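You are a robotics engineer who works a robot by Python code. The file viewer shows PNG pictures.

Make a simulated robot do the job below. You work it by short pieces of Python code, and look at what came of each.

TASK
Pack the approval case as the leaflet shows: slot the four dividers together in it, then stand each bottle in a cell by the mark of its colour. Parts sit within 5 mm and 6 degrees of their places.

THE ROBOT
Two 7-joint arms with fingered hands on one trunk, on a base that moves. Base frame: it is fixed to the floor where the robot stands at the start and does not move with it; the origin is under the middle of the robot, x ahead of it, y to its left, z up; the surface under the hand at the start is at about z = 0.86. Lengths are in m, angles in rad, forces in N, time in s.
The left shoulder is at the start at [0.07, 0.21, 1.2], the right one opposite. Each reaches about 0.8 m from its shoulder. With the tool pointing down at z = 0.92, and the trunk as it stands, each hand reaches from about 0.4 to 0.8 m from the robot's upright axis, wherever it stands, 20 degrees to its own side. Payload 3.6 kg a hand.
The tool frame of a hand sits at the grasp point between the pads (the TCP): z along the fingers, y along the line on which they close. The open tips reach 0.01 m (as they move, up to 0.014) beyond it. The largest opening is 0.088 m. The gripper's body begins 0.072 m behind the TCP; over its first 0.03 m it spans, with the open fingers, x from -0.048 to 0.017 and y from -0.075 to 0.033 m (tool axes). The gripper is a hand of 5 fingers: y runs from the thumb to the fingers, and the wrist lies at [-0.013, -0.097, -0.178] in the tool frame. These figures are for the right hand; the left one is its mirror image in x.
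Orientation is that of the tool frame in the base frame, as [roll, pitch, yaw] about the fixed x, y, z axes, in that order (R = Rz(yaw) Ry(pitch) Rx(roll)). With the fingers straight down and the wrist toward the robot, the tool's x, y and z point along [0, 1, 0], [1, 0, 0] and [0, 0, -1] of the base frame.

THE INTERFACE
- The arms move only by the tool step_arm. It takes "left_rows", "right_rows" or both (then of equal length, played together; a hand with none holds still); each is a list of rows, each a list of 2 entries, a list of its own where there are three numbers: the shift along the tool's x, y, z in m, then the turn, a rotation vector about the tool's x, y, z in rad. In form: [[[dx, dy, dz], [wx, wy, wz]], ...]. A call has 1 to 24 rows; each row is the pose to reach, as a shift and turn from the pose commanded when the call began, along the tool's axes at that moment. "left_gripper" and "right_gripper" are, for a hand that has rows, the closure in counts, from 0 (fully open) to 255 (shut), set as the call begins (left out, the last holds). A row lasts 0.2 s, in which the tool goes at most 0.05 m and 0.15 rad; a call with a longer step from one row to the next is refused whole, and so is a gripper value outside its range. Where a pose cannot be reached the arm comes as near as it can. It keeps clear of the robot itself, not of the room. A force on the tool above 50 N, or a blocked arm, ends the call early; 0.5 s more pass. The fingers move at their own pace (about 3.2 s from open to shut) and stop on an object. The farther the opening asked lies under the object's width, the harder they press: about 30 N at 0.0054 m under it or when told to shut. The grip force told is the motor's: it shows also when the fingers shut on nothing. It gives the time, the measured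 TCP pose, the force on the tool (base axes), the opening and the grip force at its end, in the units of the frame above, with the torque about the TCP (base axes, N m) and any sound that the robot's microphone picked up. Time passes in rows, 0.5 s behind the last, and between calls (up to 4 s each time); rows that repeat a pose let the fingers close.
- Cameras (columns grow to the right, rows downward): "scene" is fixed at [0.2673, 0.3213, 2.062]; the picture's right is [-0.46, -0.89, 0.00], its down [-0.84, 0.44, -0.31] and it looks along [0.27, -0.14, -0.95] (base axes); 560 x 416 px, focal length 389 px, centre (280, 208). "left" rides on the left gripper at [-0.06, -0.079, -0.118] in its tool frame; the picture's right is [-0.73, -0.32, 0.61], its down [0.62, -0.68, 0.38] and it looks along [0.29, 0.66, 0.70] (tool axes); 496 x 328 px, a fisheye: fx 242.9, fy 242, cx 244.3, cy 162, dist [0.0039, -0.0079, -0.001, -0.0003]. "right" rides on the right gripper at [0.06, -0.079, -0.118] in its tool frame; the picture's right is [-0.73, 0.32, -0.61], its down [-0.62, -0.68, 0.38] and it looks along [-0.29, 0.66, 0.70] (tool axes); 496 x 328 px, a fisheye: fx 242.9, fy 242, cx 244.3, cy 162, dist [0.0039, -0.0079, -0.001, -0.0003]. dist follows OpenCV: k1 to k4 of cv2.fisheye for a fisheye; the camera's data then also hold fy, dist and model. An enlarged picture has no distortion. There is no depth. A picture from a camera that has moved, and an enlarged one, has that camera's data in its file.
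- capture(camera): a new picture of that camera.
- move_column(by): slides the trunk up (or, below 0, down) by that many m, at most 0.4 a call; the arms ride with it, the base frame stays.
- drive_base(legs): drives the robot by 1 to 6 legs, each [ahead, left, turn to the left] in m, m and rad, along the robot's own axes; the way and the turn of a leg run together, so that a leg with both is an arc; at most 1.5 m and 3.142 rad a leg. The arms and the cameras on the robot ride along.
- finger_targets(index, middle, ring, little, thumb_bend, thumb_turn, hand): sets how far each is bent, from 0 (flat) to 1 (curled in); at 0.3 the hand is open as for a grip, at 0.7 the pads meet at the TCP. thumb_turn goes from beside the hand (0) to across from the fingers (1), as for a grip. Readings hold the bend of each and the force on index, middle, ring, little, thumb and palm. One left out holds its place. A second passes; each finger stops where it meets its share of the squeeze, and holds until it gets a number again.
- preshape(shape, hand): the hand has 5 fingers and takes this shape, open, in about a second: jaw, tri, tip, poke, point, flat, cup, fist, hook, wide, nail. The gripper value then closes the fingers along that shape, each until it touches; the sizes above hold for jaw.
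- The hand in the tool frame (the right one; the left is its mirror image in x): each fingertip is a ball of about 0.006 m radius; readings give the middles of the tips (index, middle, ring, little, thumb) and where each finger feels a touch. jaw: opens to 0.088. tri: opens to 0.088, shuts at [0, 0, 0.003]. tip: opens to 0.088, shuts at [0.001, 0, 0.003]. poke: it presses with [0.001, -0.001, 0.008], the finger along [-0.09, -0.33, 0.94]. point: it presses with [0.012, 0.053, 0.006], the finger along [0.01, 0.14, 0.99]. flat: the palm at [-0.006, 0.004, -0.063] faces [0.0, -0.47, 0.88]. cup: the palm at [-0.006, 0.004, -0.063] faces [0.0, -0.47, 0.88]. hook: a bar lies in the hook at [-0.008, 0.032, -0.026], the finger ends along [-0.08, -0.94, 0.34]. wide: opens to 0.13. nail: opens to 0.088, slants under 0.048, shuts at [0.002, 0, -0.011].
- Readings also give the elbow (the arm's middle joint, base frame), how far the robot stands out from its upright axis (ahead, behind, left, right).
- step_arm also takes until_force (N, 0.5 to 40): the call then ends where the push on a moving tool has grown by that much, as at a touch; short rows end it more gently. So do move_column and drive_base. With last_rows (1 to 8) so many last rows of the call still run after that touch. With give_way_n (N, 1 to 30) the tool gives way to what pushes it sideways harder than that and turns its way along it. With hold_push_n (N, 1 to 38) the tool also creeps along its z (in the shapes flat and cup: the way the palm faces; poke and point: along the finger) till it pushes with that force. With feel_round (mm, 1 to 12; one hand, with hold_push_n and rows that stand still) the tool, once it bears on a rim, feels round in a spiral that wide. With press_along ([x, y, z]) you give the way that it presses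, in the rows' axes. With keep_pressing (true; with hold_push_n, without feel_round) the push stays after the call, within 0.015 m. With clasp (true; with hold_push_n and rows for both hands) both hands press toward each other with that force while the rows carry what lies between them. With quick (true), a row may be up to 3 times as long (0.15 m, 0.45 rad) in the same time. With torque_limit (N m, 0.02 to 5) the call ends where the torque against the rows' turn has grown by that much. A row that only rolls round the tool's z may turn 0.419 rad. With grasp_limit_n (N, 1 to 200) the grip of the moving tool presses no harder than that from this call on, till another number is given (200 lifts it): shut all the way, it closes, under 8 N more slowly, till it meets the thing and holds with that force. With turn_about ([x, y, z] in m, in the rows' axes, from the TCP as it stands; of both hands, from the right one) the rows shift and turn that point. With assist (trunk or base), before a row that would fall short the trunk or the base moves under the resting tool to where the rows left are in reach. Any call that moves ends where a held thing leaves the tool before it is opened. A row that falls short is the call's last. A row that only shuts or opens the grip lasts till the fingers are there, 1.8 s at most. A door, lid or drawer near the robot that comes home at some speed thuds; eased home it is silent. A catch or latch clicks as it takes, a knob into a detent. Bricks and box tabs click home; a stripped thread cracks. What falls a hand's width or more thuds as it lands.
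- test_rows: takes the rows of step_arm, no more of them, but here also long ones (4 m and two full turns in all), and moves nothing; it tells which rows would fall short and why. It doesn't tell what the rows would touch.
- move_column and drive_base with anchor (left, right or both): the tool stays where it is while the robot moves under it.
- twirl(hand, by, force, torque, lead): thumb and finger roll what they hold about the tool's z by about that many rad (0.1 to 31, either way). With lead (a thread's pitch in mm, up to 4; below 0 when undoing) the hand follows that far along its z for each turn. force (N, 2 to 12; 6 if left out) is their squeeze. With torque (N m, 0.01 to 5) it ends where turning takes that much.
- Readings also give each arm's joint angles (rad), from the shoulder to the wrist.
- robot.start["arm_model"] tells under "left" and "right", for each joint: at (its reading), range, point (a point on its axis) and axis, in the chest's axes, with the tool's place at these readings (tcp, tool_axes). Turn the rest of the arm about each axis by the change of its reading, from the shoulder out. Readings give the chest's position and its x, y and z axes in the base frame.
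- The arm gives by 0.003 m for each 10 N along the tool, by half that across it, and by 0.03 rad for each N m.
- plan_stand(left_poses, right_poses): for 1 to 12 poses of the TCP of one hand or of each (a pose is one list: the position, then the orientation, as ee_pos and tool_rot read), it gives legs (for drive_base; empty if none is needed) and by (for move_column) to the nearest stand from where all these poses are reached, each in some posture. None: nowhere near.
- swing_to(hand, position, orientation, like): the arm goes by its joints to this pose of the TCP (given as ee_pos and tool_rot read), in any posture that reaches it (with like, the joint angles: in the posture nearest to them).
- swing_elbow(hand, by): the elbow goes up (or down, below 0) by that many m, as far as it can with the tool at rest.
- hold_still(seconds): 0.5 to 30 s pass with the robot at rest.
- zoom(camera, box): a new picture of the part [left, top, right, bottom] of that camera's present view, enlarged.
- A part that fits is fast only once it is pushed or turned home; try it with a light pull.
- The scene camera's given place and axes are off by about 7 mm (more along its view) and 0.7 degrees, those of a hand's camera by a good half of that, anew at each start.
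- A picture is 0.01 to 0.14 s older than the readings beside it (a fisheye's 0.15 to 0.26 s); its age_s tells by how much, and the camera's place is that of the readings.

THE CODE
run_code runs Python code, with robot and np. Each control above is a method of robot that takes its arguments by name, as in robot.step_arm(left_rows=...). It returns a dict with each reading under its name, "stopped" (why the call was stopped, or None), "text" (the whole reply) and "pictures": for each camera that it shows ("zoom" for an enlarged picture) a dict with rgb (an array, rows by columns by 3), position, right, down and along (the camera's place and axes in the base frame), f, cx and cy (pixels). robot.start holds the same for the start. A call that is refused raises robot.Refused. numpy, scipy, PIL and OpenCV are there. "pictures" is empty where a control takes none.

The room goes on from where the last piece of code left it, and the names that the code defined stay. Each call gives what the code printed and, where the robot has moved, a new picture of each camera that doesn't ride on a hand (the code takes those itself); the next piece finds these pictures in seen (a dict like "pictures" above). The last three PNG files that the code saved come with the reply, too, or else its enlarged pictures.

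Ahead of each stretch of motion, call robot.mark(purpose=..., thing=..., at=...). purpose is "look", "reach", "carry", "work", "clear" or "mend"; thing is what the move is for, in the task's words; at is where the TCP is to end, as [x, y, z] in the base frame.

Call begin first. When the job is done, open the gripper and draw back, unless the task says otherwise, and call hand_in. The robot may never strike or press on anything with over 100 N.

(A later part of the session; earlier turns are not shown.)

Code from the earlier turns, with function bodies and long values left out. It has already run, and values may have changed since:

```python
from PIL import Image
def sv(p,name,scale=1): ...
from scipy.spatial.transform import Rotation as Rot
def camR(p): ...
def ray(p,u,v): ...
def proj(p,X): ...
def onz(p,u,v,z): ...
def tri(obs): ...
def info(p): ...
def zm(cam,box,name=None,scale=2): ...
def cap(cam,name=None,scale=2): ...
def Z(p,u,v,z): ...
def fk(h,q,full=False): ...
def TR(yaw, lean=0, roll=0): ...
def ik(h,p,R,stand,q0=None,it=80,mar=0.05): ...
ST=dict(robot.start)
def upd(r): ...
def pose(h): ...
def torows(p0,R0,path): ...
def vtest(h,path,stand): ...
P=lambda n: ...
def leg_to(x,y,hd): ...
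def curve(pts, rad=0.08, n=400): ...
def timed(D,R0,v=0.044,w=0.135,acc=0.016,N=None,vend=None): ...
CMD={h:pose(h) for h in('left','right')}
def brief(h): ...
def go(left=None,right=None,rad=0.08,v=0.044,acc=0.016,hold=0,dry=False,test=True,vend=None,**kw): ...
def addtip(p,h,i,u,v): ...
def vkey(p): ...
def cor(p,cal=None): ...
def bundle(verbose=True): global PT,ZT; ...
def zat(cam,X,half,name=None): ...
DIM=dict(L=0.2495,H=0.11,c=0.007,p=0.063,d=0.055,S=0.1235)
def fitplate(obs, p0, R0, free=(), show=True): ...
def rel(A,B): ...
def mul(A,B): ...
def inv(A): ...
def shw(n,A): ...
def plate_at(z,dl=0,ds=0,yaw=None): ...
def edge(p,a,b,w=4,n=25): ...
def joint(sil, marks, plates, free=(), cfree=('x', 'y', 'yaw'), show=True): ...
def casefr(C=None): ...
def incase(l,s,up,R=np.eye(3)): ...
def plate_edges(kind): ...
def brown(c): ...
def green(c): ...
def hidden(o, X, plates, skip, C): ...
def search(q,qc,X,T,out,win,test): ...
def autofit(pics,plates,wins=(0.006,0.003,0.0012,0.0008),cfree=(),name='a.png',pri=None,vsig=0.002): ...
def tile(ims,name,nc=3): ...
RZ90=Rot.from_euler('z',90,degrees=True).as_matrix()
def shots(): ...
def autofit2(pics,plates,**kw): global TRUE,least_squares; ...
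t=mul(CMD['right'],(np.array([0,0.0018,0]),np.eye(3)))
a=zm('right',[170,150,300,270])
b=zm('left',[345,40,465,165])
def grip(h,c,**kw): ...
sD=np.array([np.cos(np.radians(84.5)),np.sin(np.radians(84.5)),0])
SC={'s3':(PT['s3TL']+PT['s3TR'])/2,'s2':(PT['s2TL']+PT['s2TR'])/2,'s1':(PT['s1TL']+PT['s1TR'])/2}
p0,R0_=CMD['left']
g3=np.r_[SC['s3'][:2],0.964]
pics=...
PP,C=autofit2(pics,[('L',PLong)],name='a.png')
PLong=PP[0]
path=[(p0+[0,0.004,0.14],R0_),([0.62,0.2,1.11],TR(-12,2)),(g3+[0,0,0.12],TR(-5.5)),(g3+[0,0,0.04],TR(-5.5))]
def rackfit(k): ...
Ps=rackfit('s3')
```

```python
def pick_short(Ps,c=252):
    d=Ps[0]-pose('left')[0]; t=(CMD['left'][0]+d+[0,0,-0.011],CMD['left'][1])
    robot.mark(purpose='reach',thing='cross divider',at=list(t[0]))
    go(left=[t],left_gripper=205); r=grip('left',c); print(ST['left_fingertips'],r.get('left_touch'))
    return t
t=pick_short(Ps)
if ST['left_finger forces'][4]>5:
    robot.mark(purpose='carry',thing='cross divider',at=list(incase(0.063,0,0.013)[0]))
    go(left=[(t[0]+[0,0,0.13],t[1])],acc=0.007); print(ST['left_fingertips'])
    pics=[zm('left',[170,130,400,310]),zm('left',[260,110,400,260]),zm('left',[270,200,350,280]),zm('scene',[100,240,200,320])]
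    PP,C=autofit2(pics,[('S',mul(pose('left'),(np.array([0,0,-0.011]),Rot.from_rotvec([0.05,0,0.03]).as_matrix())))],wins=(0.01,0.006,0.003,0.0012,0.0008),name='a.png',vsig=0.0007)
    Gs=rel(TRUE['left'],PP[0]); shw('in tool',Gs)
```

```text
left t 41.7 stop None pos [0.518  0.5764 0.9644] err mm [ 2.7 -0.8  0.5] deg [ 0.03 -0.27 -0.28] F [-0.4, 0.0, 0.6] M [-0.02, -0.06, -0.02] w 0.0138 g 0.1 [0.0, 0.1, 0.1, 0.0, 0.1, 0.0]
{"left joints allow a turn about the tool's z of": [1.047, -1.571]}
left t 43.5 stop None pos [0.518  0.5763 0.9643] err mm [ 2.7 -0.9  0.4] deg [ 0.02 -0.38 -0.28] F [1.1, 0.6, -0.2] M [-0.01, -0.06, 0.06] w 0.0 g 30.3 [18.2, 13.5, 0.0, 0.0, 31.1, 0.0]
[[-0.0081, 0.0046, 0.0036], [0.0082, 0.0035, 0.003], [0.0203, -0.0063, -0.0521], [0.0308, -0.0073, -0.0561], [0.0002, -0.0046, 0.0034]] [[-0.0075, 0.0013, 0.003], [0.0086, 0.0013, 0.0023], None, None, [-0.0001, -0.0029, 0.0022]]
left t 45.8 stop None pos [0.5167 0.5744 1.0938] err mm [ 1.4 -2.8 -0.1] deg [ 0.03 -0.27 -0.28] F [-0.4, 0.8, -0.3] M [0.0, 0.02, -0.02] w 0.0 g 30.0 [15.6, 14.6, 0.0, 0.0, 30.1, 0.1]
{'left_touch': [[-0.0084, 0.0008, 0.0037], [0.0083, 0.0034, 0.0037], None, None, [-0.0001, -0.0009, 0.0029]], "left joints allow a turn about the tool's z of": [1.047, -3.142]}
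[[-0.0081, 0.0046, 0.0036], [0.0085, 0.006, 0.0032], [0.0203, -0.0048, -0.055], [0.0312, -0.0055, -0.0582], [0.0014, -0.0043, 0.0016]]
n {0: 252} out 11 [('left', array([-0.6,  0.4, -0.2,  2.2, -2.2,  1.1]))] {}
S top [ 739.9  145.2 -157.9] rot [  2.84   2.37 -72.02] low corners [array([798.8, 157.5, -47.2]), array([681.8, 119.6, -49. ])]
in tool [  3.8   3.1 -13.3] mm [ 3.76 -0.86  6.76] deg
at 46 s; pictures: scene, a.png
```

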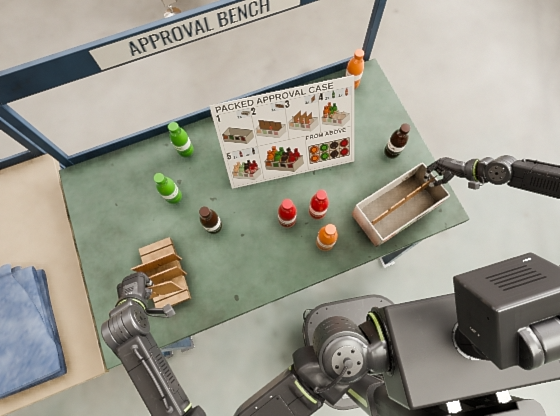

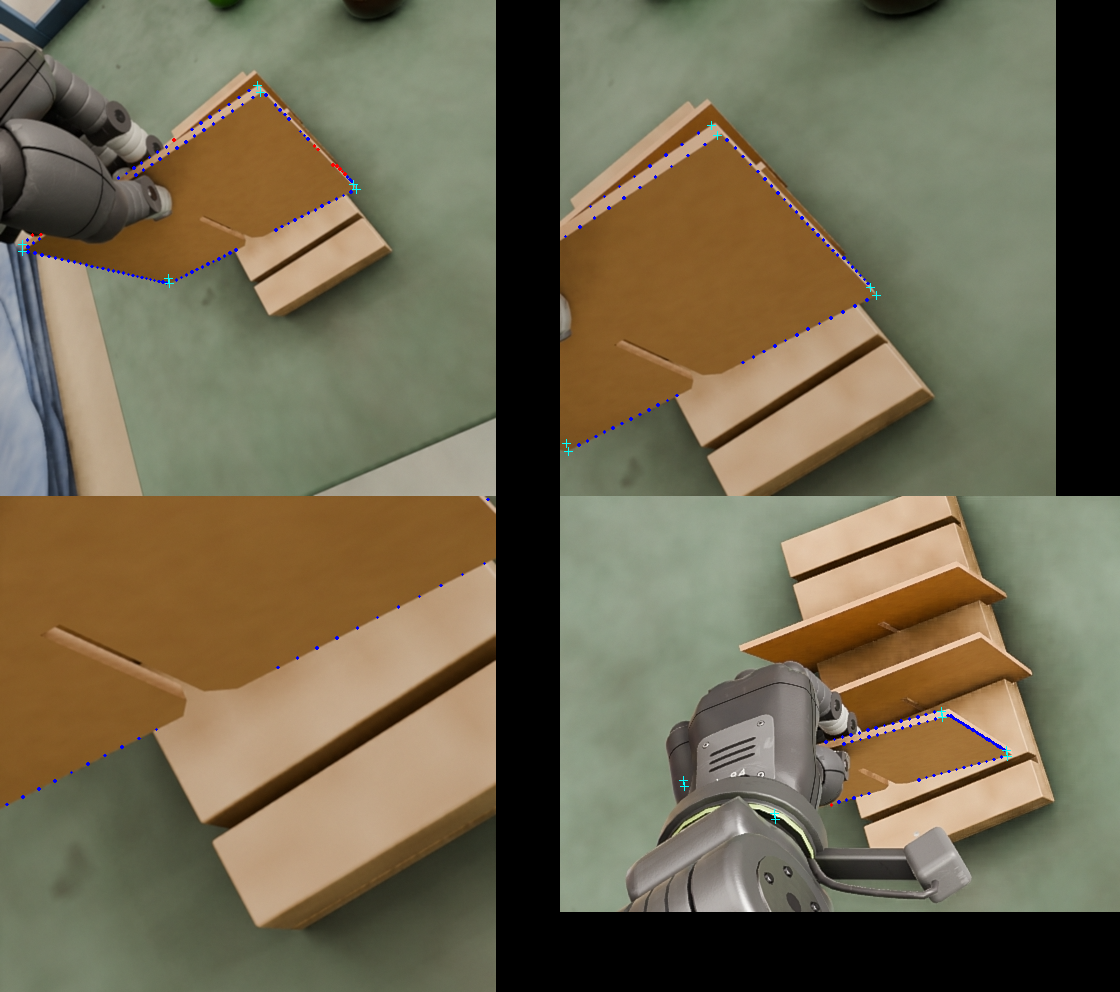

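```python
Gs=(np.array([0.0005,0.0015,-0.0115]),Rot.from_rotvec(np.radians([4.5,-0.3,6.5])).as_matrix())
def carry_short(l,s,Gs,up=0.144):
    hov=mul(incase(l,s,up,RZ90),inv(Gs)); dn=mul(incase(l,0,0.024,RZ90),inv(Gs)); p0,R0_=CMD['left']
    path=[(np.r_[p0[:2]+[0.005,-0.03],1.15],TR(-12)),([0.59,0.2,1.158],TR(-48,2)),(np.r_[hov[0][:2],1.15],hov[1]),hov]
    go(left=path+[dn],rad=[0.05,0.2,0.06,0.01],dry=True)
    robot.mark(purpose='carry',thing='cross divider',at=list(dn[0]))
    return go(left=path,rad=[0.05,0.2,0.06])
r=carry_short(0.063,-0.005,Gs)
tile([cap('left'),cap('right')],'b.png')
```

```text
rows 24 ok
left t 51.4 stop None pos [ 0.434  -0.1094  1.0831] err mm [-0.3 -0.3  1.3] deg [ 0.28 -0.19 -0.19] F [1.5, 0.0, 0.1] M [-0.08, 0.02, 0.0] w 0.0 g 29.9 [15.6, 14.7, 0.0, 0.1, 30.3, 0.1]
{'left_touch': [[-0.0084, 0.0011, 0.0039], [0.0066, 0.0033, 0.0029], None, None, [0.0001, -0.001, 0.0031]], "left joints allow a turn about the tool's z of": [2.443, -2.443]}
at 51 s; pictures: scene, b.png
```

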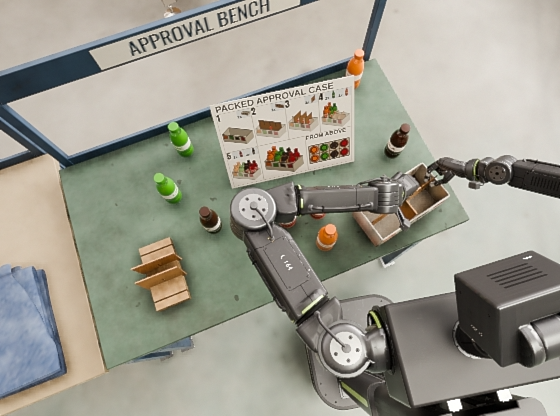

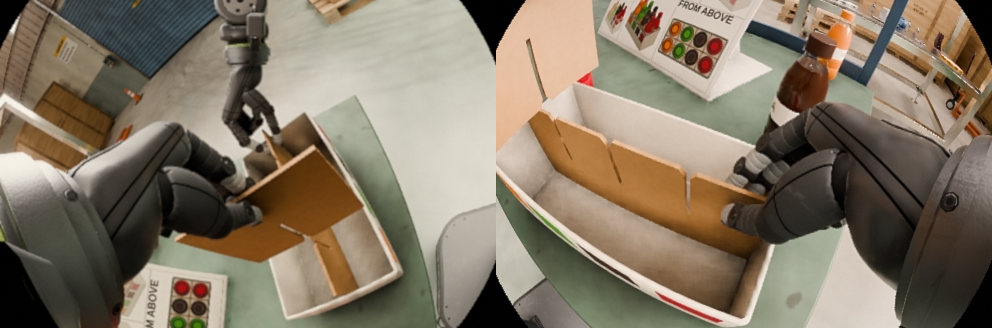

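```python
def shots2():
    return [zm('left',[170,130,380,280]),zm('left',[265,190,410,325]),zm('left',[240,100,370,220]),zm('right',[10,40,130,190]),zm('right',[60,80,240,260]),zm('right',[130,200,290,328])]
PP,C=autofit2(shots2(),[('L',PLong),('S',mul(pose('left'),Gs))],wins=(0.008,0.005,0.003,0.0012,0.0008),name='a.png')
shw('in tool',rel(TRUE['left'],PP[1]))
```

```text
n {-4: 10, -3: 42, -2: 139, -1: 79, 0: 448, 1: 230} out 12 [('left', array([-2.2,  1.6,  1.6, -2.2, -1.9,  1. ])), ('right', array([ 0.3, -0.5,  0.8, -1. , -0. , -1.2]))] {}
L top [ -0.4  -1.3 -24.1] rot [-1.02  0.13 -2.13] low corners [array([124.3,  -3.9,  85.6]), array([-124.5,    5.3,   86.1])]
S top [  61.6   -5.1 -148.1] rot [0.37 0.24 0.3 ] low corners [array([ 61.7,  55.6, -37.7]), array([ 62.3, -67.3, -38.5])]
in tool [  2.3   4.5 -12.1] mm [ 4.65 -0.98  6.64] deg
at 51 s; pictures: a.png
```

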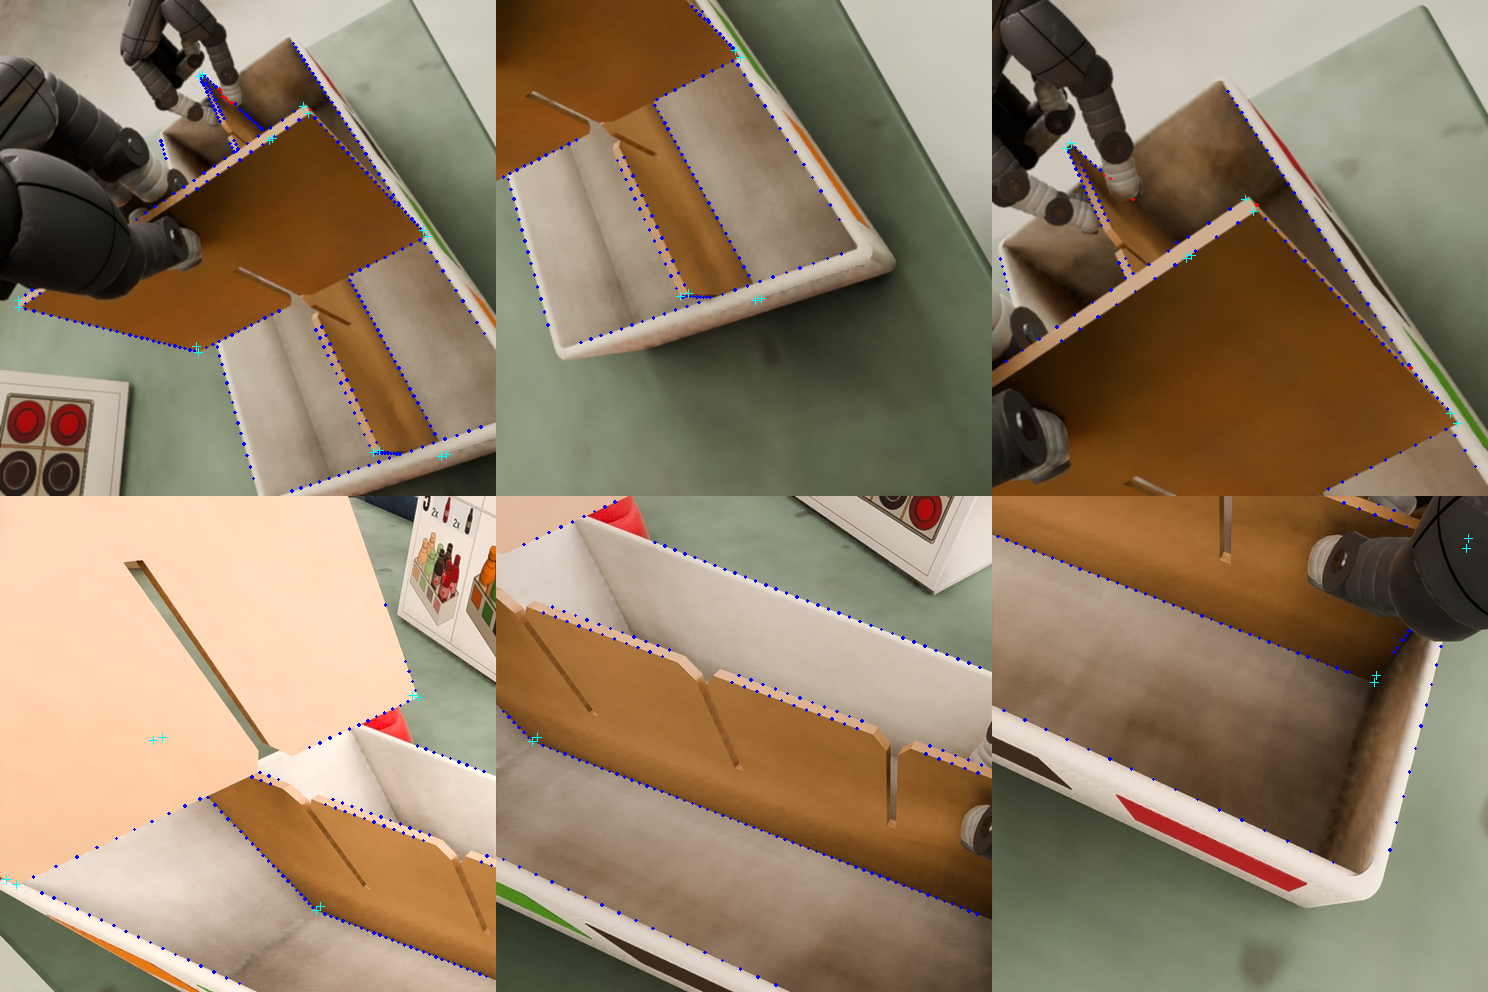

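```python
PLong=PP[0]; Gc=rel(CMD['left'],PP[1])
SS=lambda l,s,up:mul(incase(l,s,up,RZ90),inv(Gc))
r=go(left=[SS(0.0627,-0.0028,0.135),SS(0.0627,-0.0024,0.124),SS(0.0628,0,0.116),SS(0.0628,0,0.1135)],rad=0.003,v=0.004,acc=0.003,until_force=3)
PP,C=autofit2(shots2(),[('L',incase(0,0,0.024,Rot.from_rotvec([-0.01,0,-0.015]).as_matrix())),('S',mul(CMD['left'],Gc))],wins=(0.006,0.003,0.0012,0.0008),name='a.png')
Image.open('a.png').resize((1116,744)).save('a.png')
```

```text
left t 53.8 stop None pos [ 0.4396 -0.1074  1.0475] err mm [0.2 0.  0.3] deg [ 0.3  -0.07 -0.48] F [-0.4, -0.3, 0.6] M [0.04, 0.01, -0.02] w 0.0 g 30.4 [15.6, 14.6, 0.0, 0.0, 30.2, 0.1]
{'left_touch': [[-0.0081, 0.0015, 0.0034], [0.0068, 0.0025, 0.0029], None, None, [-0.0001, -0.0011, 0.0032]], "left joints allow a turn about the tool's z of": [0.349, -2.443]}
n {-4: 6, -3: 40, -2: 149, -1: 52, 0: 450, 1: 245} out 12 [('left', array([-1.8,  1.4,  2. , -3.3, -6.8, -1.6])), ('right', array([ 0.1, -1. ,  0.2,  0.1, -3. , -1.3]))] {}
L top [ -0.4   1.  -23.7] rot [ 0.35  0.04 -1.21] low corners [array([124.1,  -2.3,  86.2]), array([-124.8,    2.9,   86.4])]
S top [  63.1    0.1 -113.5] rot [-0.09  0.11  0.15] low corners [array([63.2, 61.8, -3.6]), array([ 63.5, -61.2,  -3.4])]
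at 54 s; pictures: scene, a.png
```

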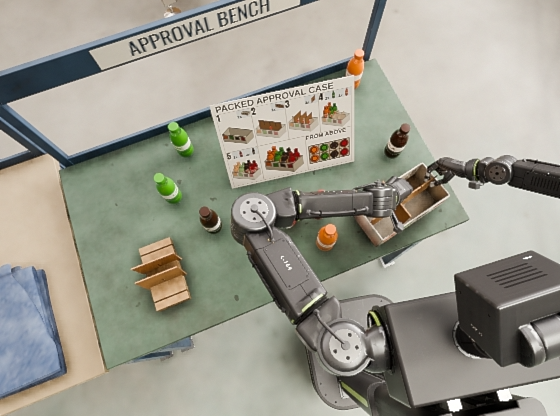

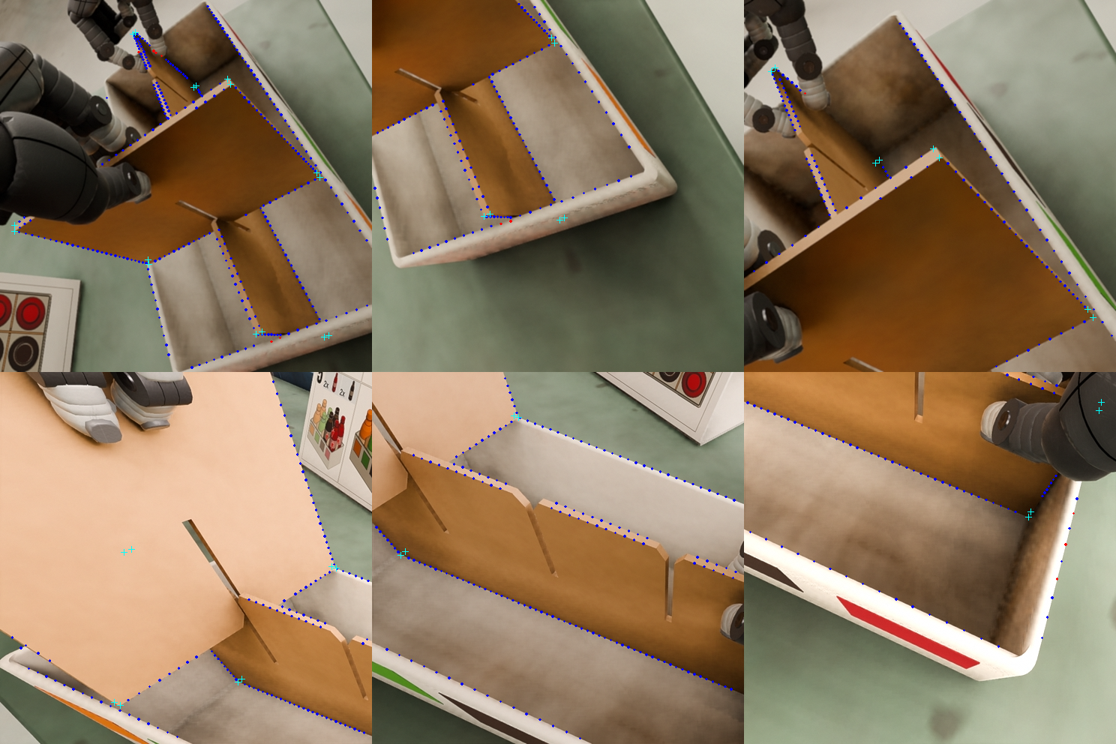

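```python
PLong=PP[0]; Gc=rel(CMD['left'],PP[1]); Gt=rel(pose('left'),PP[1])
robot.mark(purpose='work',thing='cross divider',at=list(SS(0.0628,0,0.024)[0]))
r=go(left=[SS(0.0628,0,0.111),SS(0.0628,0,0.0205)],rad=0.002,v=0.005,acc=0.003,vend=0.0015,until_force=5)
PP,C=autofit2(shots2(),[('L',PLong),('S',mul(pose('left'),Gt))],wins=(0.006,0.003,0.0012,0.0008),name='a.png')
Image.open('a.png').resize((1116,744)).save('a.png')
```

```text
left t 57.4 stop stopped in row 16 (left hand): the force on the tool changed by as much as was asked; the commanded pose now lies on the row's line, as far along as the tool got pos [ 0.4405 -0.1091  0.9843] err mm [0. 0. 0.] deg [0. 0. 0.] F [-0.5, 0.6, 1.0] M [0.02, 0.03, 0.0] w 0.0 g 30.1 [16.4, 13.8, 0.1, 0.0, 31.0, 0.0]
{'left_touch': [[-0.0076, 0.001, 0.004], [0.0075, 0.0019, 0.0032], None, None, [-0.0005, -0.0013, 0.0031]], "left joints allow a turn about the tool's z of": [0.349, -0.698], 'stopped in row 16 (left hand)': "the force on the tool changed by as much as was asked; the commanded pose now lies on the row's line, as far along as the tool got"}
n {-4: 10, -3: 35, -2: 118, -1: 44, 0: 360, 1: 158} out 16 [('left', array([-2.9,  1.5,  1.3, -4. , -4.3,  0.1])), ('right', array([-1.2, -0.3,  1.8, -1.7, -2. ,  0.1]))] {}
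L top [  0.1   0.8 -24.7] rot [ 0.46  0.   -0.81] low corners [array([124.6,  -1.9,  85.3]), array([-124.4,    1.6,   85.3])]
S top [ 62.4  -0.2 -48.7] rot [ 0.21 -0.08 -1.66] low corners [array([64.1, 60.9, 61.6]), array([ 60.5, -62.1,  61.1])]
at 57 s; pictures: scene, a.png
```

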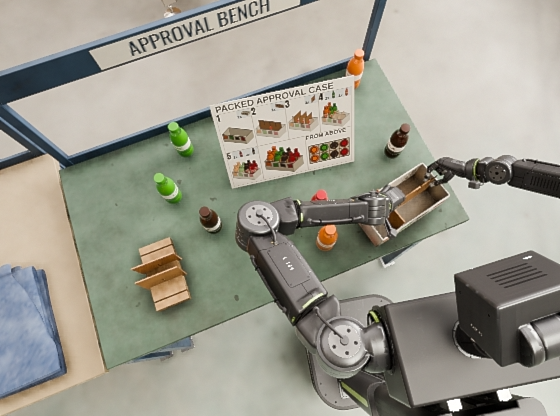

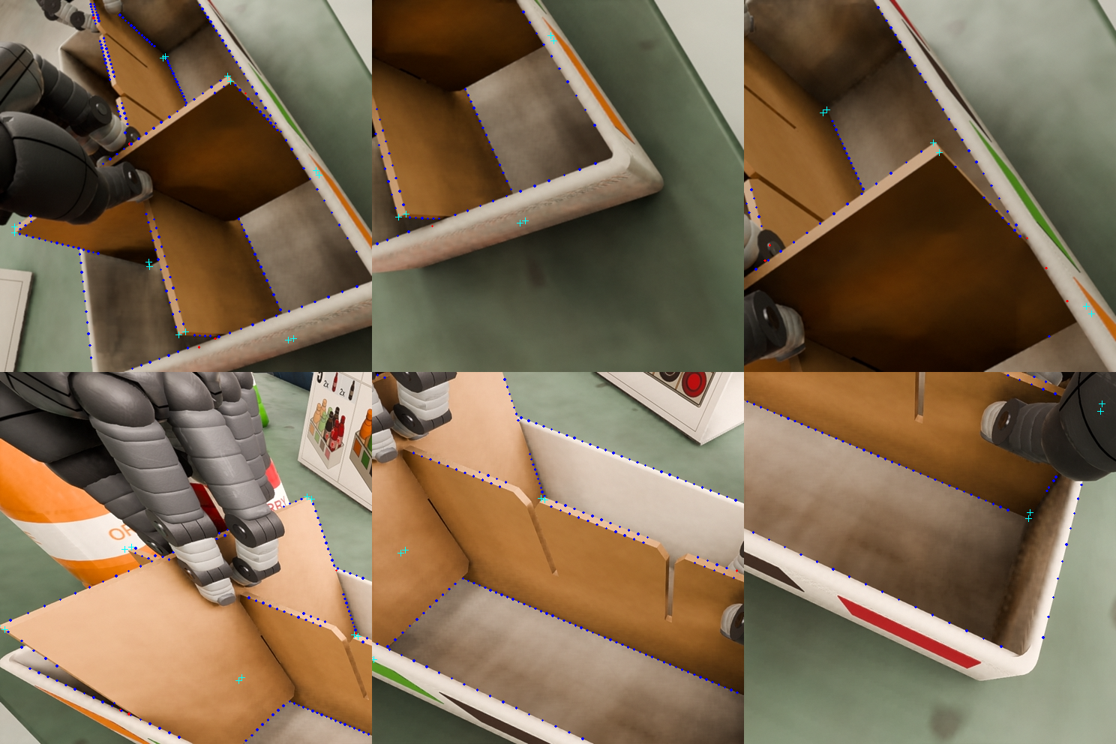

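```python
PLong=PP[0]; Gc=rel(CMD['left'],PP[1])
t=mul(incase(0.0626,-0.0001,0.0492,Rot.from_euler('z',91.2,degrees=True).as_matrix()),inv(Gc))
robot.mark(purpose='work',thing='cross divider',at=list(t[0]))
go(left=[t],test=False)
r=grip('left',205)
PP,C=autofit2(shots2(),[('L',PLong),('S',incase(0.063,0,0.024,RZ90))],wins=(0.008,0.005,0.003,0.0012,0.0008),name='a.png'); print([k for k in r if k not in robot.start])
Image.open('a.png').resize((1116,744)).save('a.png')
```

```text
left t 58.2 stop None pos [ 0.4401 -0.1078  0.9843] err mm [-0.5  1.2 -0.5] deg [-0.15 -0.15 -0.01] F [-0.2, -0.6, 0.8] M [0.01, 0.01, 0.0] w 0.0 g 30.0 [16.7, 13.7, 0.0, 0.0, 30.2, 0.0]
{'left_touch': [[-0.0076, 0.0009, 0.0037], [0.0066, 0.0023, 0.0026], None, None, [-0.0008, -0.0007, 0.0032]], "left joints allow a turn about the tool's z of": [0.349, -2.269]}
left t 59.9 stop None pos [ 0.4387 -0.1082  0.9848] err mm [-1.9  0.8 -0. ] deg [-0.09 -0.2  -0.06] F [0.2, 0.6, 0.9] M [0.02, 0.0, 0.01] w 0.0205 g 0.1 [0.0, 0.0, 0.1, 0.0, 1.5, 0.0]
n {-4: 10, -3: 46, -2: 117, -1: 43, 0: 348, 1: 158} out 20 [('left', array([-0.2,  0.6,  0.5, -1.8, -5.5, -0.3])), ('right', array([-0.9,  0.5, -0. , -1.5, -2. ,  0.6]))] {}
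L top [  0.2   1.8 -23.7] rot [ 0.71  0.06 -0.71] low corners [array([124.8,  -1.1,  86.2]), array([-124.2,    2. ,   86.5])]
S top [ 63.    0.1 -23.9] rot [-0.01  0.1   1.74] low corners [array([61.3, 61.6, 86.1]), array([ 65.1, -61.4,  86.1])]
['left_mean force', 'left_touch', 'right_mean force', "left joints allow a turn about the tool's z of"]
at 60 s; pictures: scene, a.png
```

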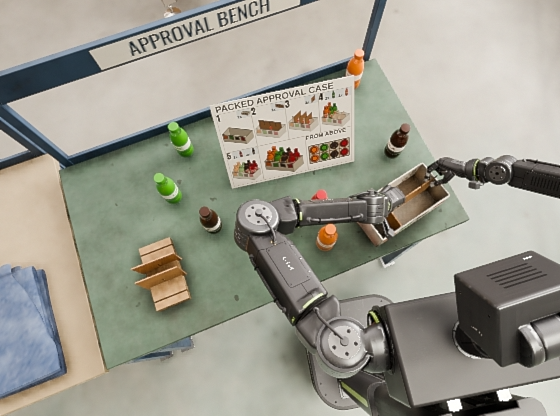

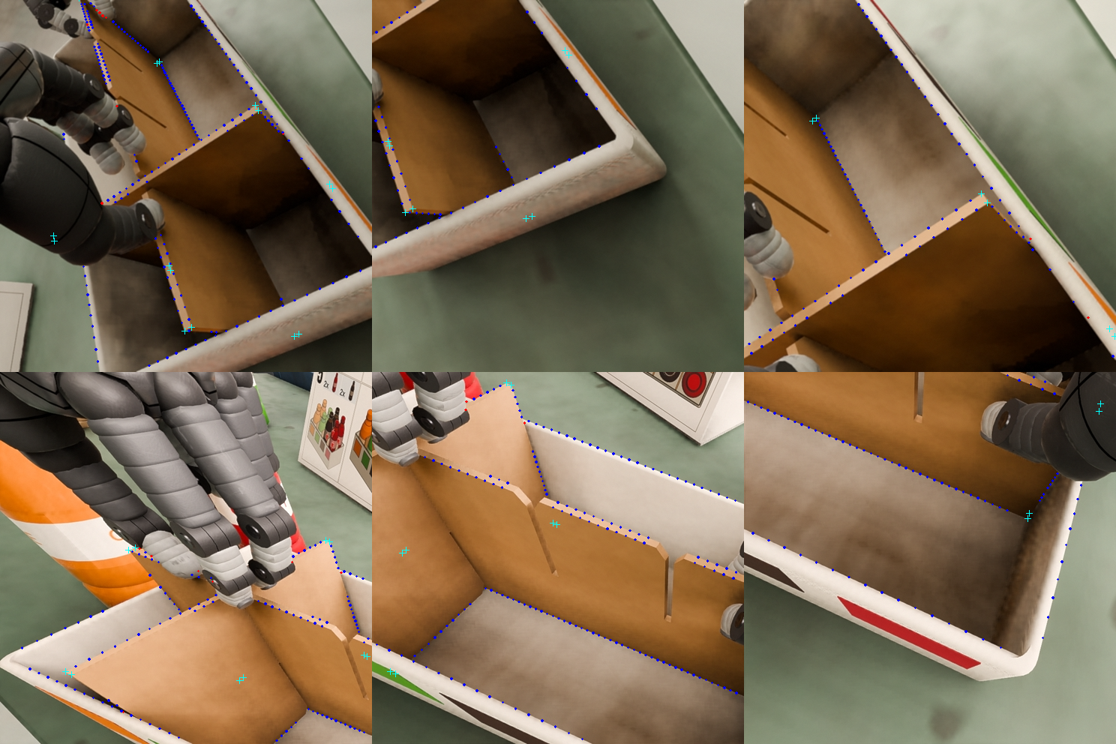

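```python
PLong,PS1=PP
OFF=0.025
def to_rack(k,right=None,**kw):
    p0,R0_=CMD['left']; g=np.r_[SC[k][:2],0.964]+sD*OFF
    path=[(np.r_[p0[:2],1.09],R0_),([0.59,0.2,1.10],TR(-48,2)),(g+[0,0,0.12],TR(-7)),(g+[0,0,0.04],TR(-5.5))]
    go(left=path+[(g,TR(-5.5))],rad=[0.06,0.2,0.06,0.01],dry=True)
    robot.mark(purpose='reach',thing='cross divider',at=list(g))
    return go(left=path,right=right,rad=[0.06,0.2,0.06],left_gripper=190,**kw)
pr,Rr=CMD['right']
r=to_rack('s2',right=[(pr+[0.001,-0.012,0.06],Rr),([0.475,-0.365,1.05],TR(6,0,27))],right_gripper=150)
def rackfit(k):
    pics=[zm('left',[200,120,430,310]),zm('left',[290,110,430,250])]
    PP,C=autofit2(pics,[('S',(SC[k],TR(-5.4)))],name='a.png',vsig=1e-4,pri=[(0.005,0.05)],wins=(0.005,0.003,0.0012,0.0008))
    shw('in tool',rel(pose('left'),PP[0])); return PP[0]
Ps=rackfit('s2')
```

```text
rows 24 ok
left t 65.8 stop None pos [0.5795 0.5977 1.004 ] err mm [0.9 0.5 0. ] deg [ 0.17 -0.05 -0.33] F [0.2, -1.3, -0.2] M [0.01, -0.01, 0.02] w 0.0205 g 0.1 [0.0, 0.1, 0.0, 0.0, 0.0, 0.1]
right t 65.8 stop None pos [ 0.4722 -0.3654  1.0515] err mm [-2.8 -0.4  1.5] deg [ 0.2  -0.42 -0.2 ] F [-0.4, -0.1, 0.5] M [-0.01, -0.01, 0.05] w 0.035 g 0.0 [0.0, 0.1, 0.0, 0.0, 0.1, 0.1]
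{"left joints allow a turn about the tool's z of": [1.047, -1.571], "right joints allow a turn about the tool's z of": [2.269, -1.047]}
n {0: 173} out 9 [('left', array([ 0., -0., -0., -0.,  0., -0.]))] {}
S top [731.3 196.2 -34.6] rot [ -0.15  -2.2  -78.75] low corners [array([788.8, 210.9,  76.6]), array([668.2, 186.9,  74.1])]
in tool [-23.5  -5.8  20. ] mm [-1.63 -1.35 -0.08] deg
at 66 s; pictures: scene, a.png
```

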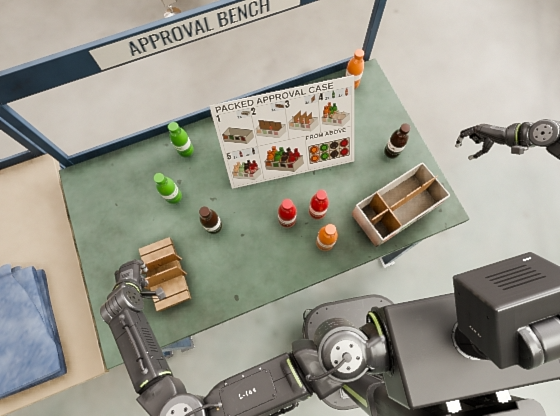

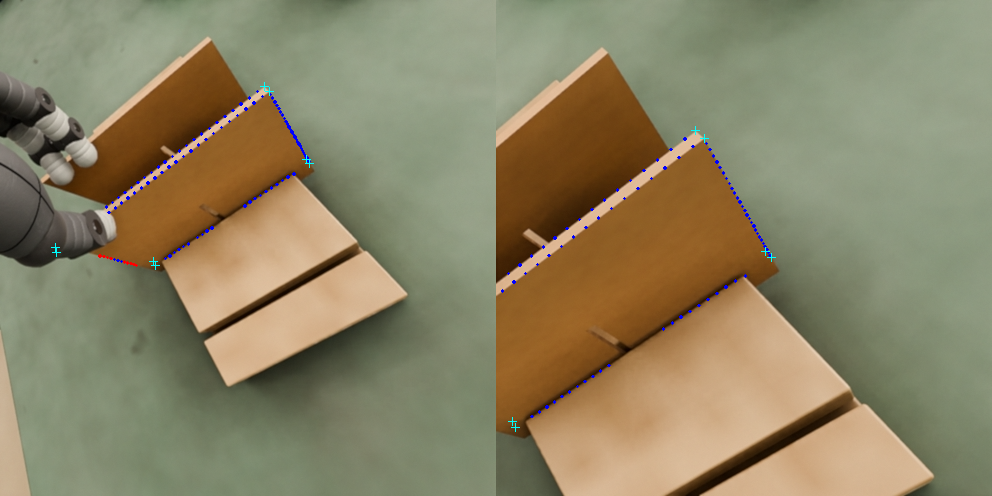

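```python
q=cor(zm('left',[290,110,430,250])); a=onz(q,204.5,134.5,0.9758); b=onz(q,1,287,0.9758); d=(b-a)/np.linalg.norm(b-a)
print(a,PT['s2TR'],np.degrees(np.arctan2(d[1],d[0]))); c2=a+d*0.0615; print(c2,SC['s2'])
Image.new('RGB',(8,8)).save('a.png')
```

```text
[0.57   0.5116 0.9758] [0.5702 0.5109 0.9759] 84.29064603857475
[0.5762 0.5728 0.9758] [0.5762 0.5723 0.9758]
at 66 s; pictures: a.png
```

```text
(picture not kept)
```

```python
t=pick_short((c2+sD*OFF,None),255)
assert ST['left_finger forces'][4]>5
Gs=(np.array([-0.025,-0.001,-0.0115]),Rot.from_rotvec(np.radians([5,0.3,5.5])).as_matrix())
def carry_short(l,s,Gs,up=0.146):
    hov=mul(incase(l,s,up,RZ90),inv(Gs)); dn=mul(incase(l,0,0.024,RZ90),inv(Gs)); p0,R0_=CMD['left']
    lift=(p0+[0,0,0.035],R0_)
    path=[(np.r_[p0[:2],1.155],R0_),([0.60,0.2,1.158],TR(-48,2)),(np.r_[hov[0][:2],1.15],hov[1]),hov]
    go(left=[lift]+path+[dn],rad=[0.001,0.06,0.2,0.06,0.01],dry=True)
    robot.mark(purpose='carry',thing='cross divider',at=list(dn[0]))
    go(left=[lift],acc=0.006,vend=0.012)
    assert ST['left_finger forces'][4]>5
    return go(left=path,rad=[0.06,0.2,0.06])
r=carry_short(0,0.001,Gs)
tile([cap('left'),cap('right')],'b.png')
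```

```text
left t 67.0 stop None pos [0.5776 0.5976 0.9652] err mm [-0.   0.4  0.4] deg [0.12 0.02 0.07] F [-0.1, 0.0, -0.4] M [-0.01, -0.01, 0.03] w 0.0172 g 0.0 [0.0, 0.0, 0.0, 0.0, 0.0, 0.1]
{"left joints allow a turn about the tool's z of": [0.524, 0.0]}
left t 68.7 stop None pos [0.5777 0.5977 0.9653] err mm [0.1 0.5 0.5] deg [ 0.11 -0.1   0.07] F [0.4, 0.3, -0.1] M [0.03, -0.04, -0.03] w 0.0 g 29.9 [14.1, 13.9, 0.1, 0.0, 27.4, 0.0]
[[-0.0086, 0.004, 0.003], [0.0067, 0.0044, 0.0033], [0.0203, -0.0053, -0.0508], [0.03, -0.0067, -0.0565], [-0.0003, -0.0051, 0.0029]] [[-0.0081, 0.0011, 0.0027], [0.007, 0.0014, 0.0033], None, None, [0.0004, -0.0022, 0.0022]]
rows 28 ok
left t 70.0 stop None pos [0.5771 0.5983 0.9987] err mm [-0.5  1.1 -1.1] deg [0.12 0.02 0.07] F [1.1, 0.4, -0.7] M [0.03, 0.02, 0.01] w 0.0 g 30.1 [14.6, 13.7, 0.1, 0.0, 28.2, 0.2]
{'left_touch': [[-0.0077, 0.0008, 0.0023], [0.0074, 0.001, 0.0028], None, None, [-0.0006, -0.0018, 0.0015]], "left joints allow a turn about the tool's z of": [1.047, -0.175]}
left t 76.9 stop None pos [ 0.4712 -0.1687  1.0838] err mm [-0.6  0.2  0. ] deg [-0.12 -0.22 -0.31] F [0.1, 0.1, 0.4] M [0.04, -0.03, 0.0] w 0.0 g 30.1 [14.1, 14.2, 0.0, 0.0, 28.3, 0.1]
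{'left_touch': [[-0.0079, 0.0014, 0.0025], [0.0073, 0.0021, 0.0032], None, None, [0.0001, -0.0014, 0.0022]], "left joints allow a turn about the tool's z of": [1.745, -1.92]}
at 77 s; pictures: scene, b.png
```

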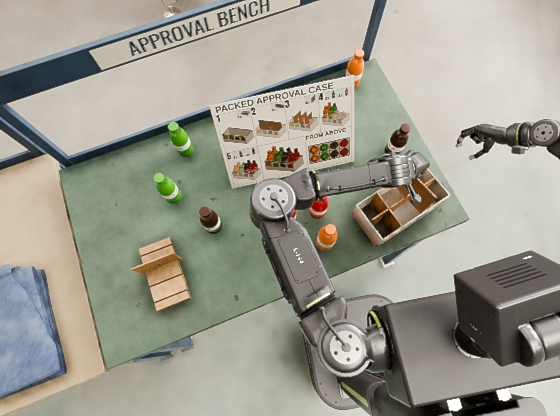

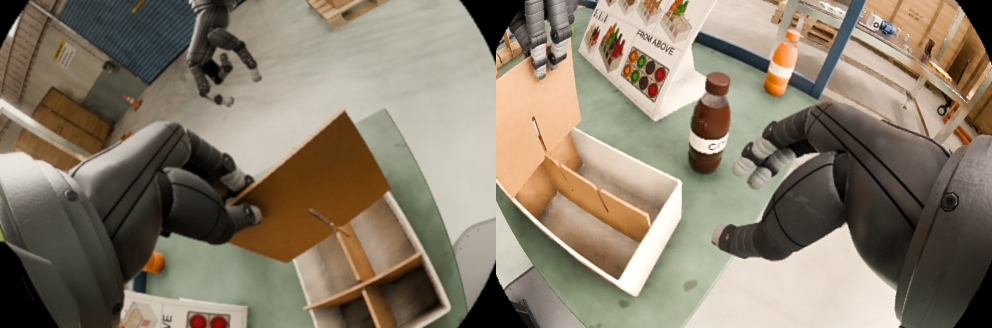

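```python
def shots3():
    return [zm('left',[210,95,410,280]),zm('left',[285,180,460,328]),zm('right',[15,60,110,190]),zm('right',[50,120,195,300]),zm('scene',[348,160,456,250])]
def fit3(pl,wins=(0.008,0.005,0.003,0.0012,0.0008),sz=0.75):
    PP,C=autofit2(shots3(),pl,wins=wins,name='a.png'); im=Image.open('a.png'); im.resize((int(im.width*sz),int(im.height*sz))).save('a.png'); return PP
PP=fit3([('L',PLong),('S',PS1),('S',mul(pose('left'),Gs))],sz=1)
shw('in tool',rel(TRUE['left'],PP[2]))
```

```text
n {-4: 40, -3: 45, -2: 112, -1: 77, 0: 341, 1: 203, 2: 265} out 32 [('left', array([-1.9,  2.1,  2. , -3.3, -5.6, -0.6])), ('right', array([ 0.8,  0.6,  0.3, -0.4,  0.9, -0.1]))] {}
L top [ -0.3   0.5 -23.8] rot [ 0.03 -0.26 -0.65] low corners [array([123.7,  -1. ,  86.8]), array([-125.3,    1.8,   85.6])]
S top [ 62.8  -0.3 -24.7] rot [0.04 0.11 1.69] low corners [array([61.2, 61.1, 85.4]), array([ 64.8, -61.8,  85.3])]
S top [  -2.6   -0.8 -148.8] rot [ 1.78  4.87 -4.32] low corners [array([ 11.3,  56.7, -37.5]), array([  1.8, -65.9, -41. ])]
in tool [-25.6   3.8 -11.3] mm [10.33 -1.54  0.74] deg
at 77 s; pictures: a.png
```

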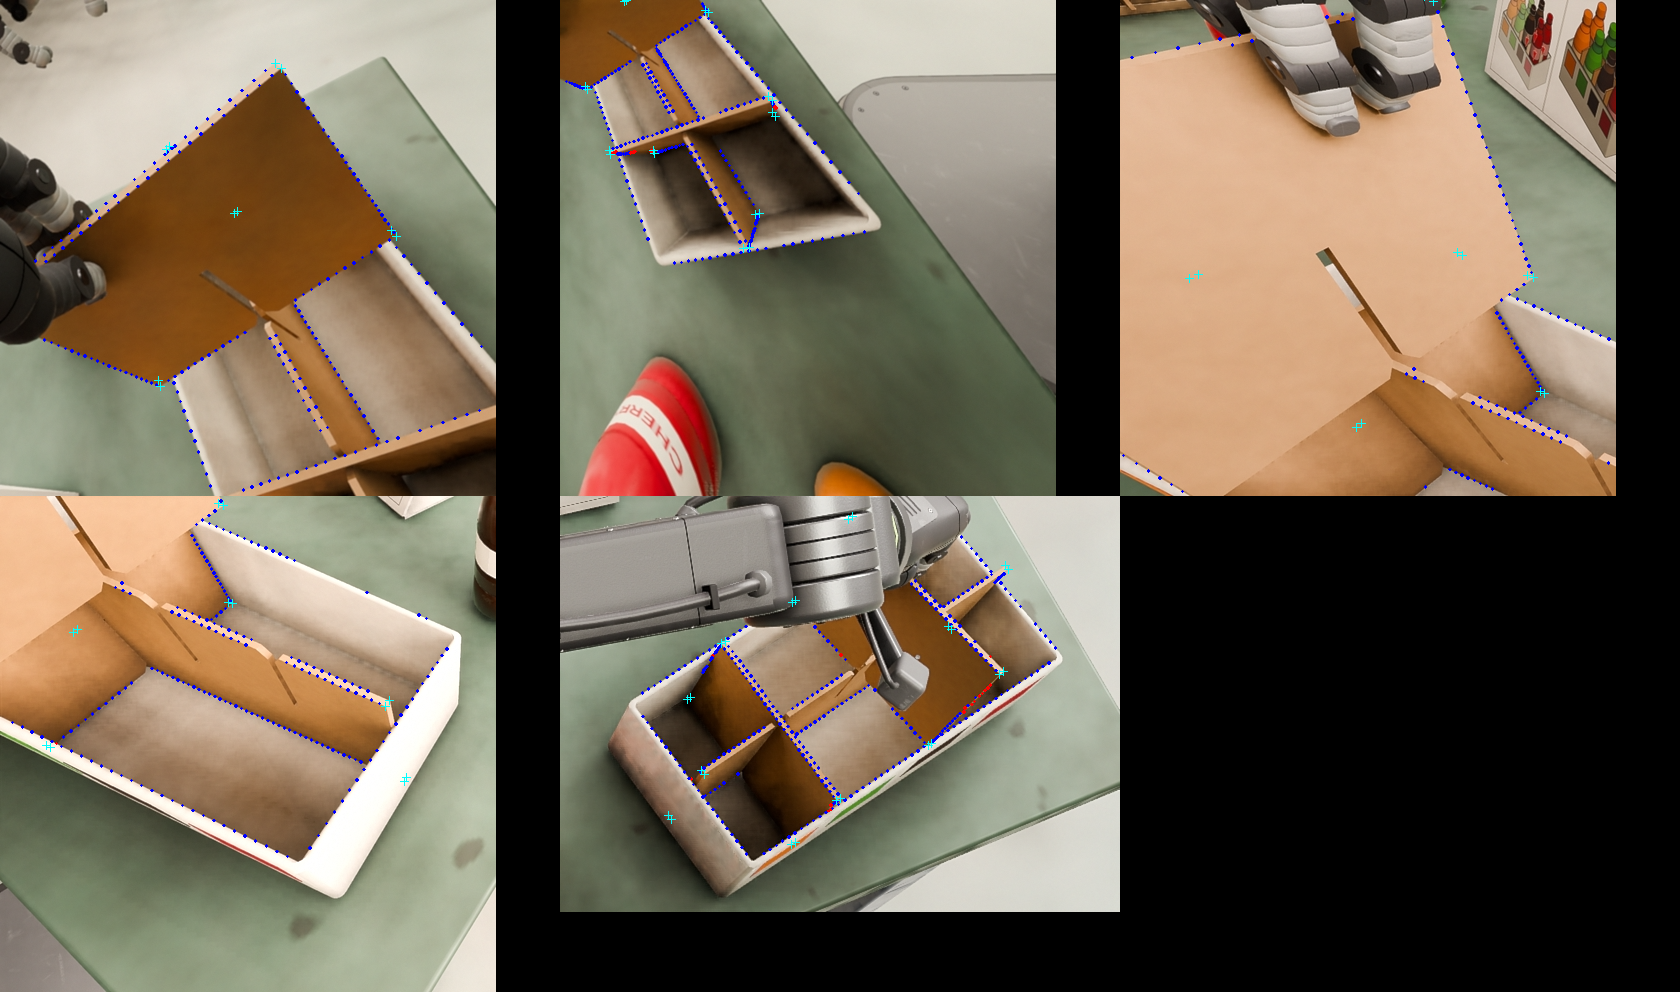

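```python
PLong,PS1=PP[:2]; Gc=rel(CMD['left'],PP[2])
r=go(left=[SS(-0.0002,0.0004,0.140),SS(-0.0002,0.0004,0.124),SS(-0.0002,0,0.1135)],rad=0.003,v=0.006,acc=0.005,vend=0.0012,until_force=3)
PP=fit3([('L',PLong),('S',PS1),('S',mul(CMD['left'],Gc))],wins=(0.006,0.003,0.0012,0.0008),sz=0.6)
```

```text
left t 79.2 stop None pos [ 0.4706 -0.1683  1.0495] err mm [-2.6  1.3  0.3] deg [ 0.09 -0.29 -0.19] F [-0.1, 0.4, 0.0] M [-0.01, 0.0, 0.01] w 0.0 g 30.0 [14.4, 14.2, 0.0, 0.0, 28.7, 0.1]
{'left_touch': [[-0.0079, 0.0005, 0.0034], [0.0076, 0.0016, 0.0035], None, None, [-0.0001, -0.0019, 0.0019]], "left joints allow a turn about the tool's z of": [0.175, -2.443]}
n {-4: 44, -3: 45, -2: 115, -1: 52, 0: 326, 1: 203, 2: 263} out 38 [('left', array([-0.9,  0.6,  0.8, -1.2, -2.9,  0. ])), ('right', array([ 0.8,  0.7,  0.1, -0.3,  0.8, -1.1]))] {}
L top [ -0.7  -0.2 -24.6] rot [-0.31  0.11 -0.65] low corners [array([124. ,  -1. ,  85.2]), array([-125. ,    1.8,   85.7])]
S top [ 62.6  -0.9 -24.3] rot [-0.11  0.29  1.65] low corners [array([61.4, 60.8, 85.6]), array([ 65. , -62.1,  85.8])]
S top [   0.6    0.2 -113.2] rot [0.32 0.45 0.64] low corners [array([ 0.8, 61.1, -2.8]), array([  2.2, -61.9,  -3.5])]
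at 79 s; pictures: scene, a.png
```

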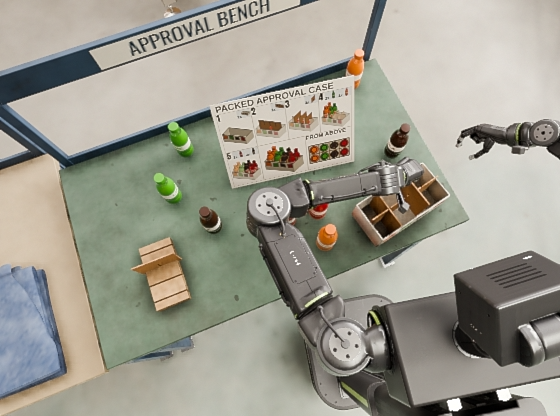

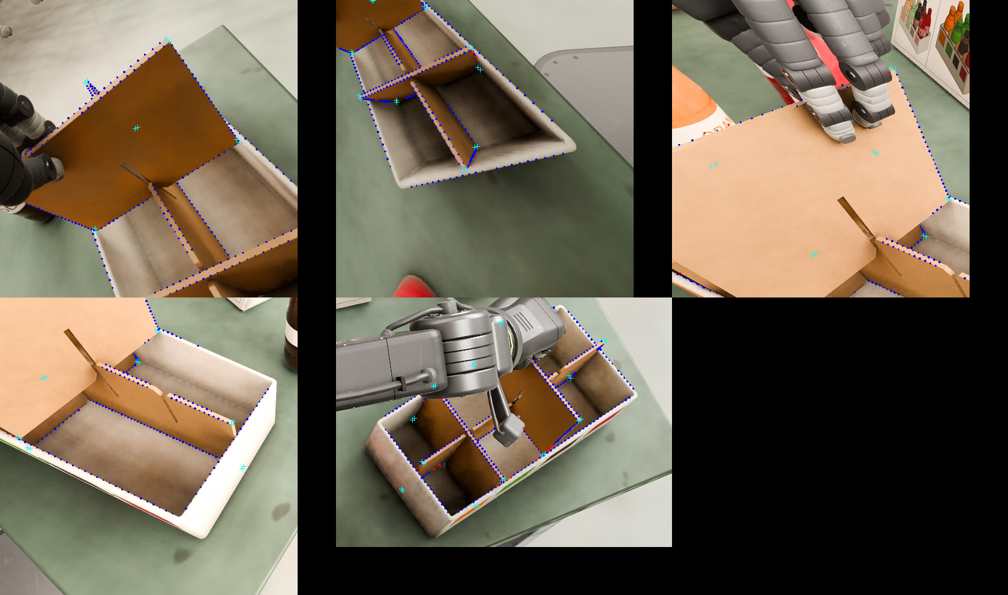

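```python
PLong,PS1=PP[:2]; Gc=rel(CMD['left'],PP[2]); Gt=rel(pose('left'),PP[2])
robot.mark(purpose='work',thing='cross divider',at=list(SS(-0.0004,0,0.024)[0]))
r=go(left=[SS(-0.0004,0,0.111),SS(-0.0004,0,0.0205)],rad=0.002,v=0.005,acc=0.003,vend=0.0015,until_force=4)
PP=fit3([('L',PLong),('S',PS1),('S',mul(pose('left'),Gt))],wins=(0.005,0.003,0.0012,0.0008),sz=0.6)
```

```text
left t 80.6 stop stopped in row 4 (left hand): the force on the tool changed by as much as was asked; the commanded pose now lies on the row's line, as far along as the tool got pos [ 0.4709 -0.1672  1.0406] err mm [0. 0. 0.] deg [0. 0. 0.] F [-0.9, 0.2, 0.3] M [0.05, 0.02, 0.0] w 0.0 g 29.1 [14.9, 14.3, 0.0, 0.0, 29.2, 0.1]
{'left_touch': [[-0.0075, 0.0006, 0.0031], [0.0078, 0.0025, 0.0025], None, None, [-0.0003, -0.0028, 0.0026]], "left joints allow a turn about the tool's z of": [0.175, -2.443], 'stopped in row 4 (left hand)': "the force on the tool changed by as much as was asked; the commanded pose now lies on the row's line, as far along as the tool got"}
n {-4: 43, -3: 45, -2: 100, -1: 73, 0: 348, 1: 190, 2: 223} out 39 [('left', array([-0.1,  0.9, -0.9, -0.2, -1.3,  1.4])), ('right', array([ 2.3,  1.1,  0.6, -2.8,  3. , -1.1]))] {}
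L top [ -0.1  -2.2 -24.6] rot [0.2  0.03 1.65] low corners [array([124.4,   1. ,  85.4]), array([-124.5,   -6.2,   85.5])]
S top [ 63.1  -0.9 -23.5] rot [0.11 0.23 1.33] low corners [array([62.1, 60.3, 86.6]), array([ 65. , -62.6,  86.4])]
S top [   0.6    1.9 -106.4] rot [ 3.66 -0.13  0.65] low corners [array([-0.3, 56.2,  7.3]), array([  1.1, -66.5,  -0.6])]
at 81 s; pictures: scene, a.png
```

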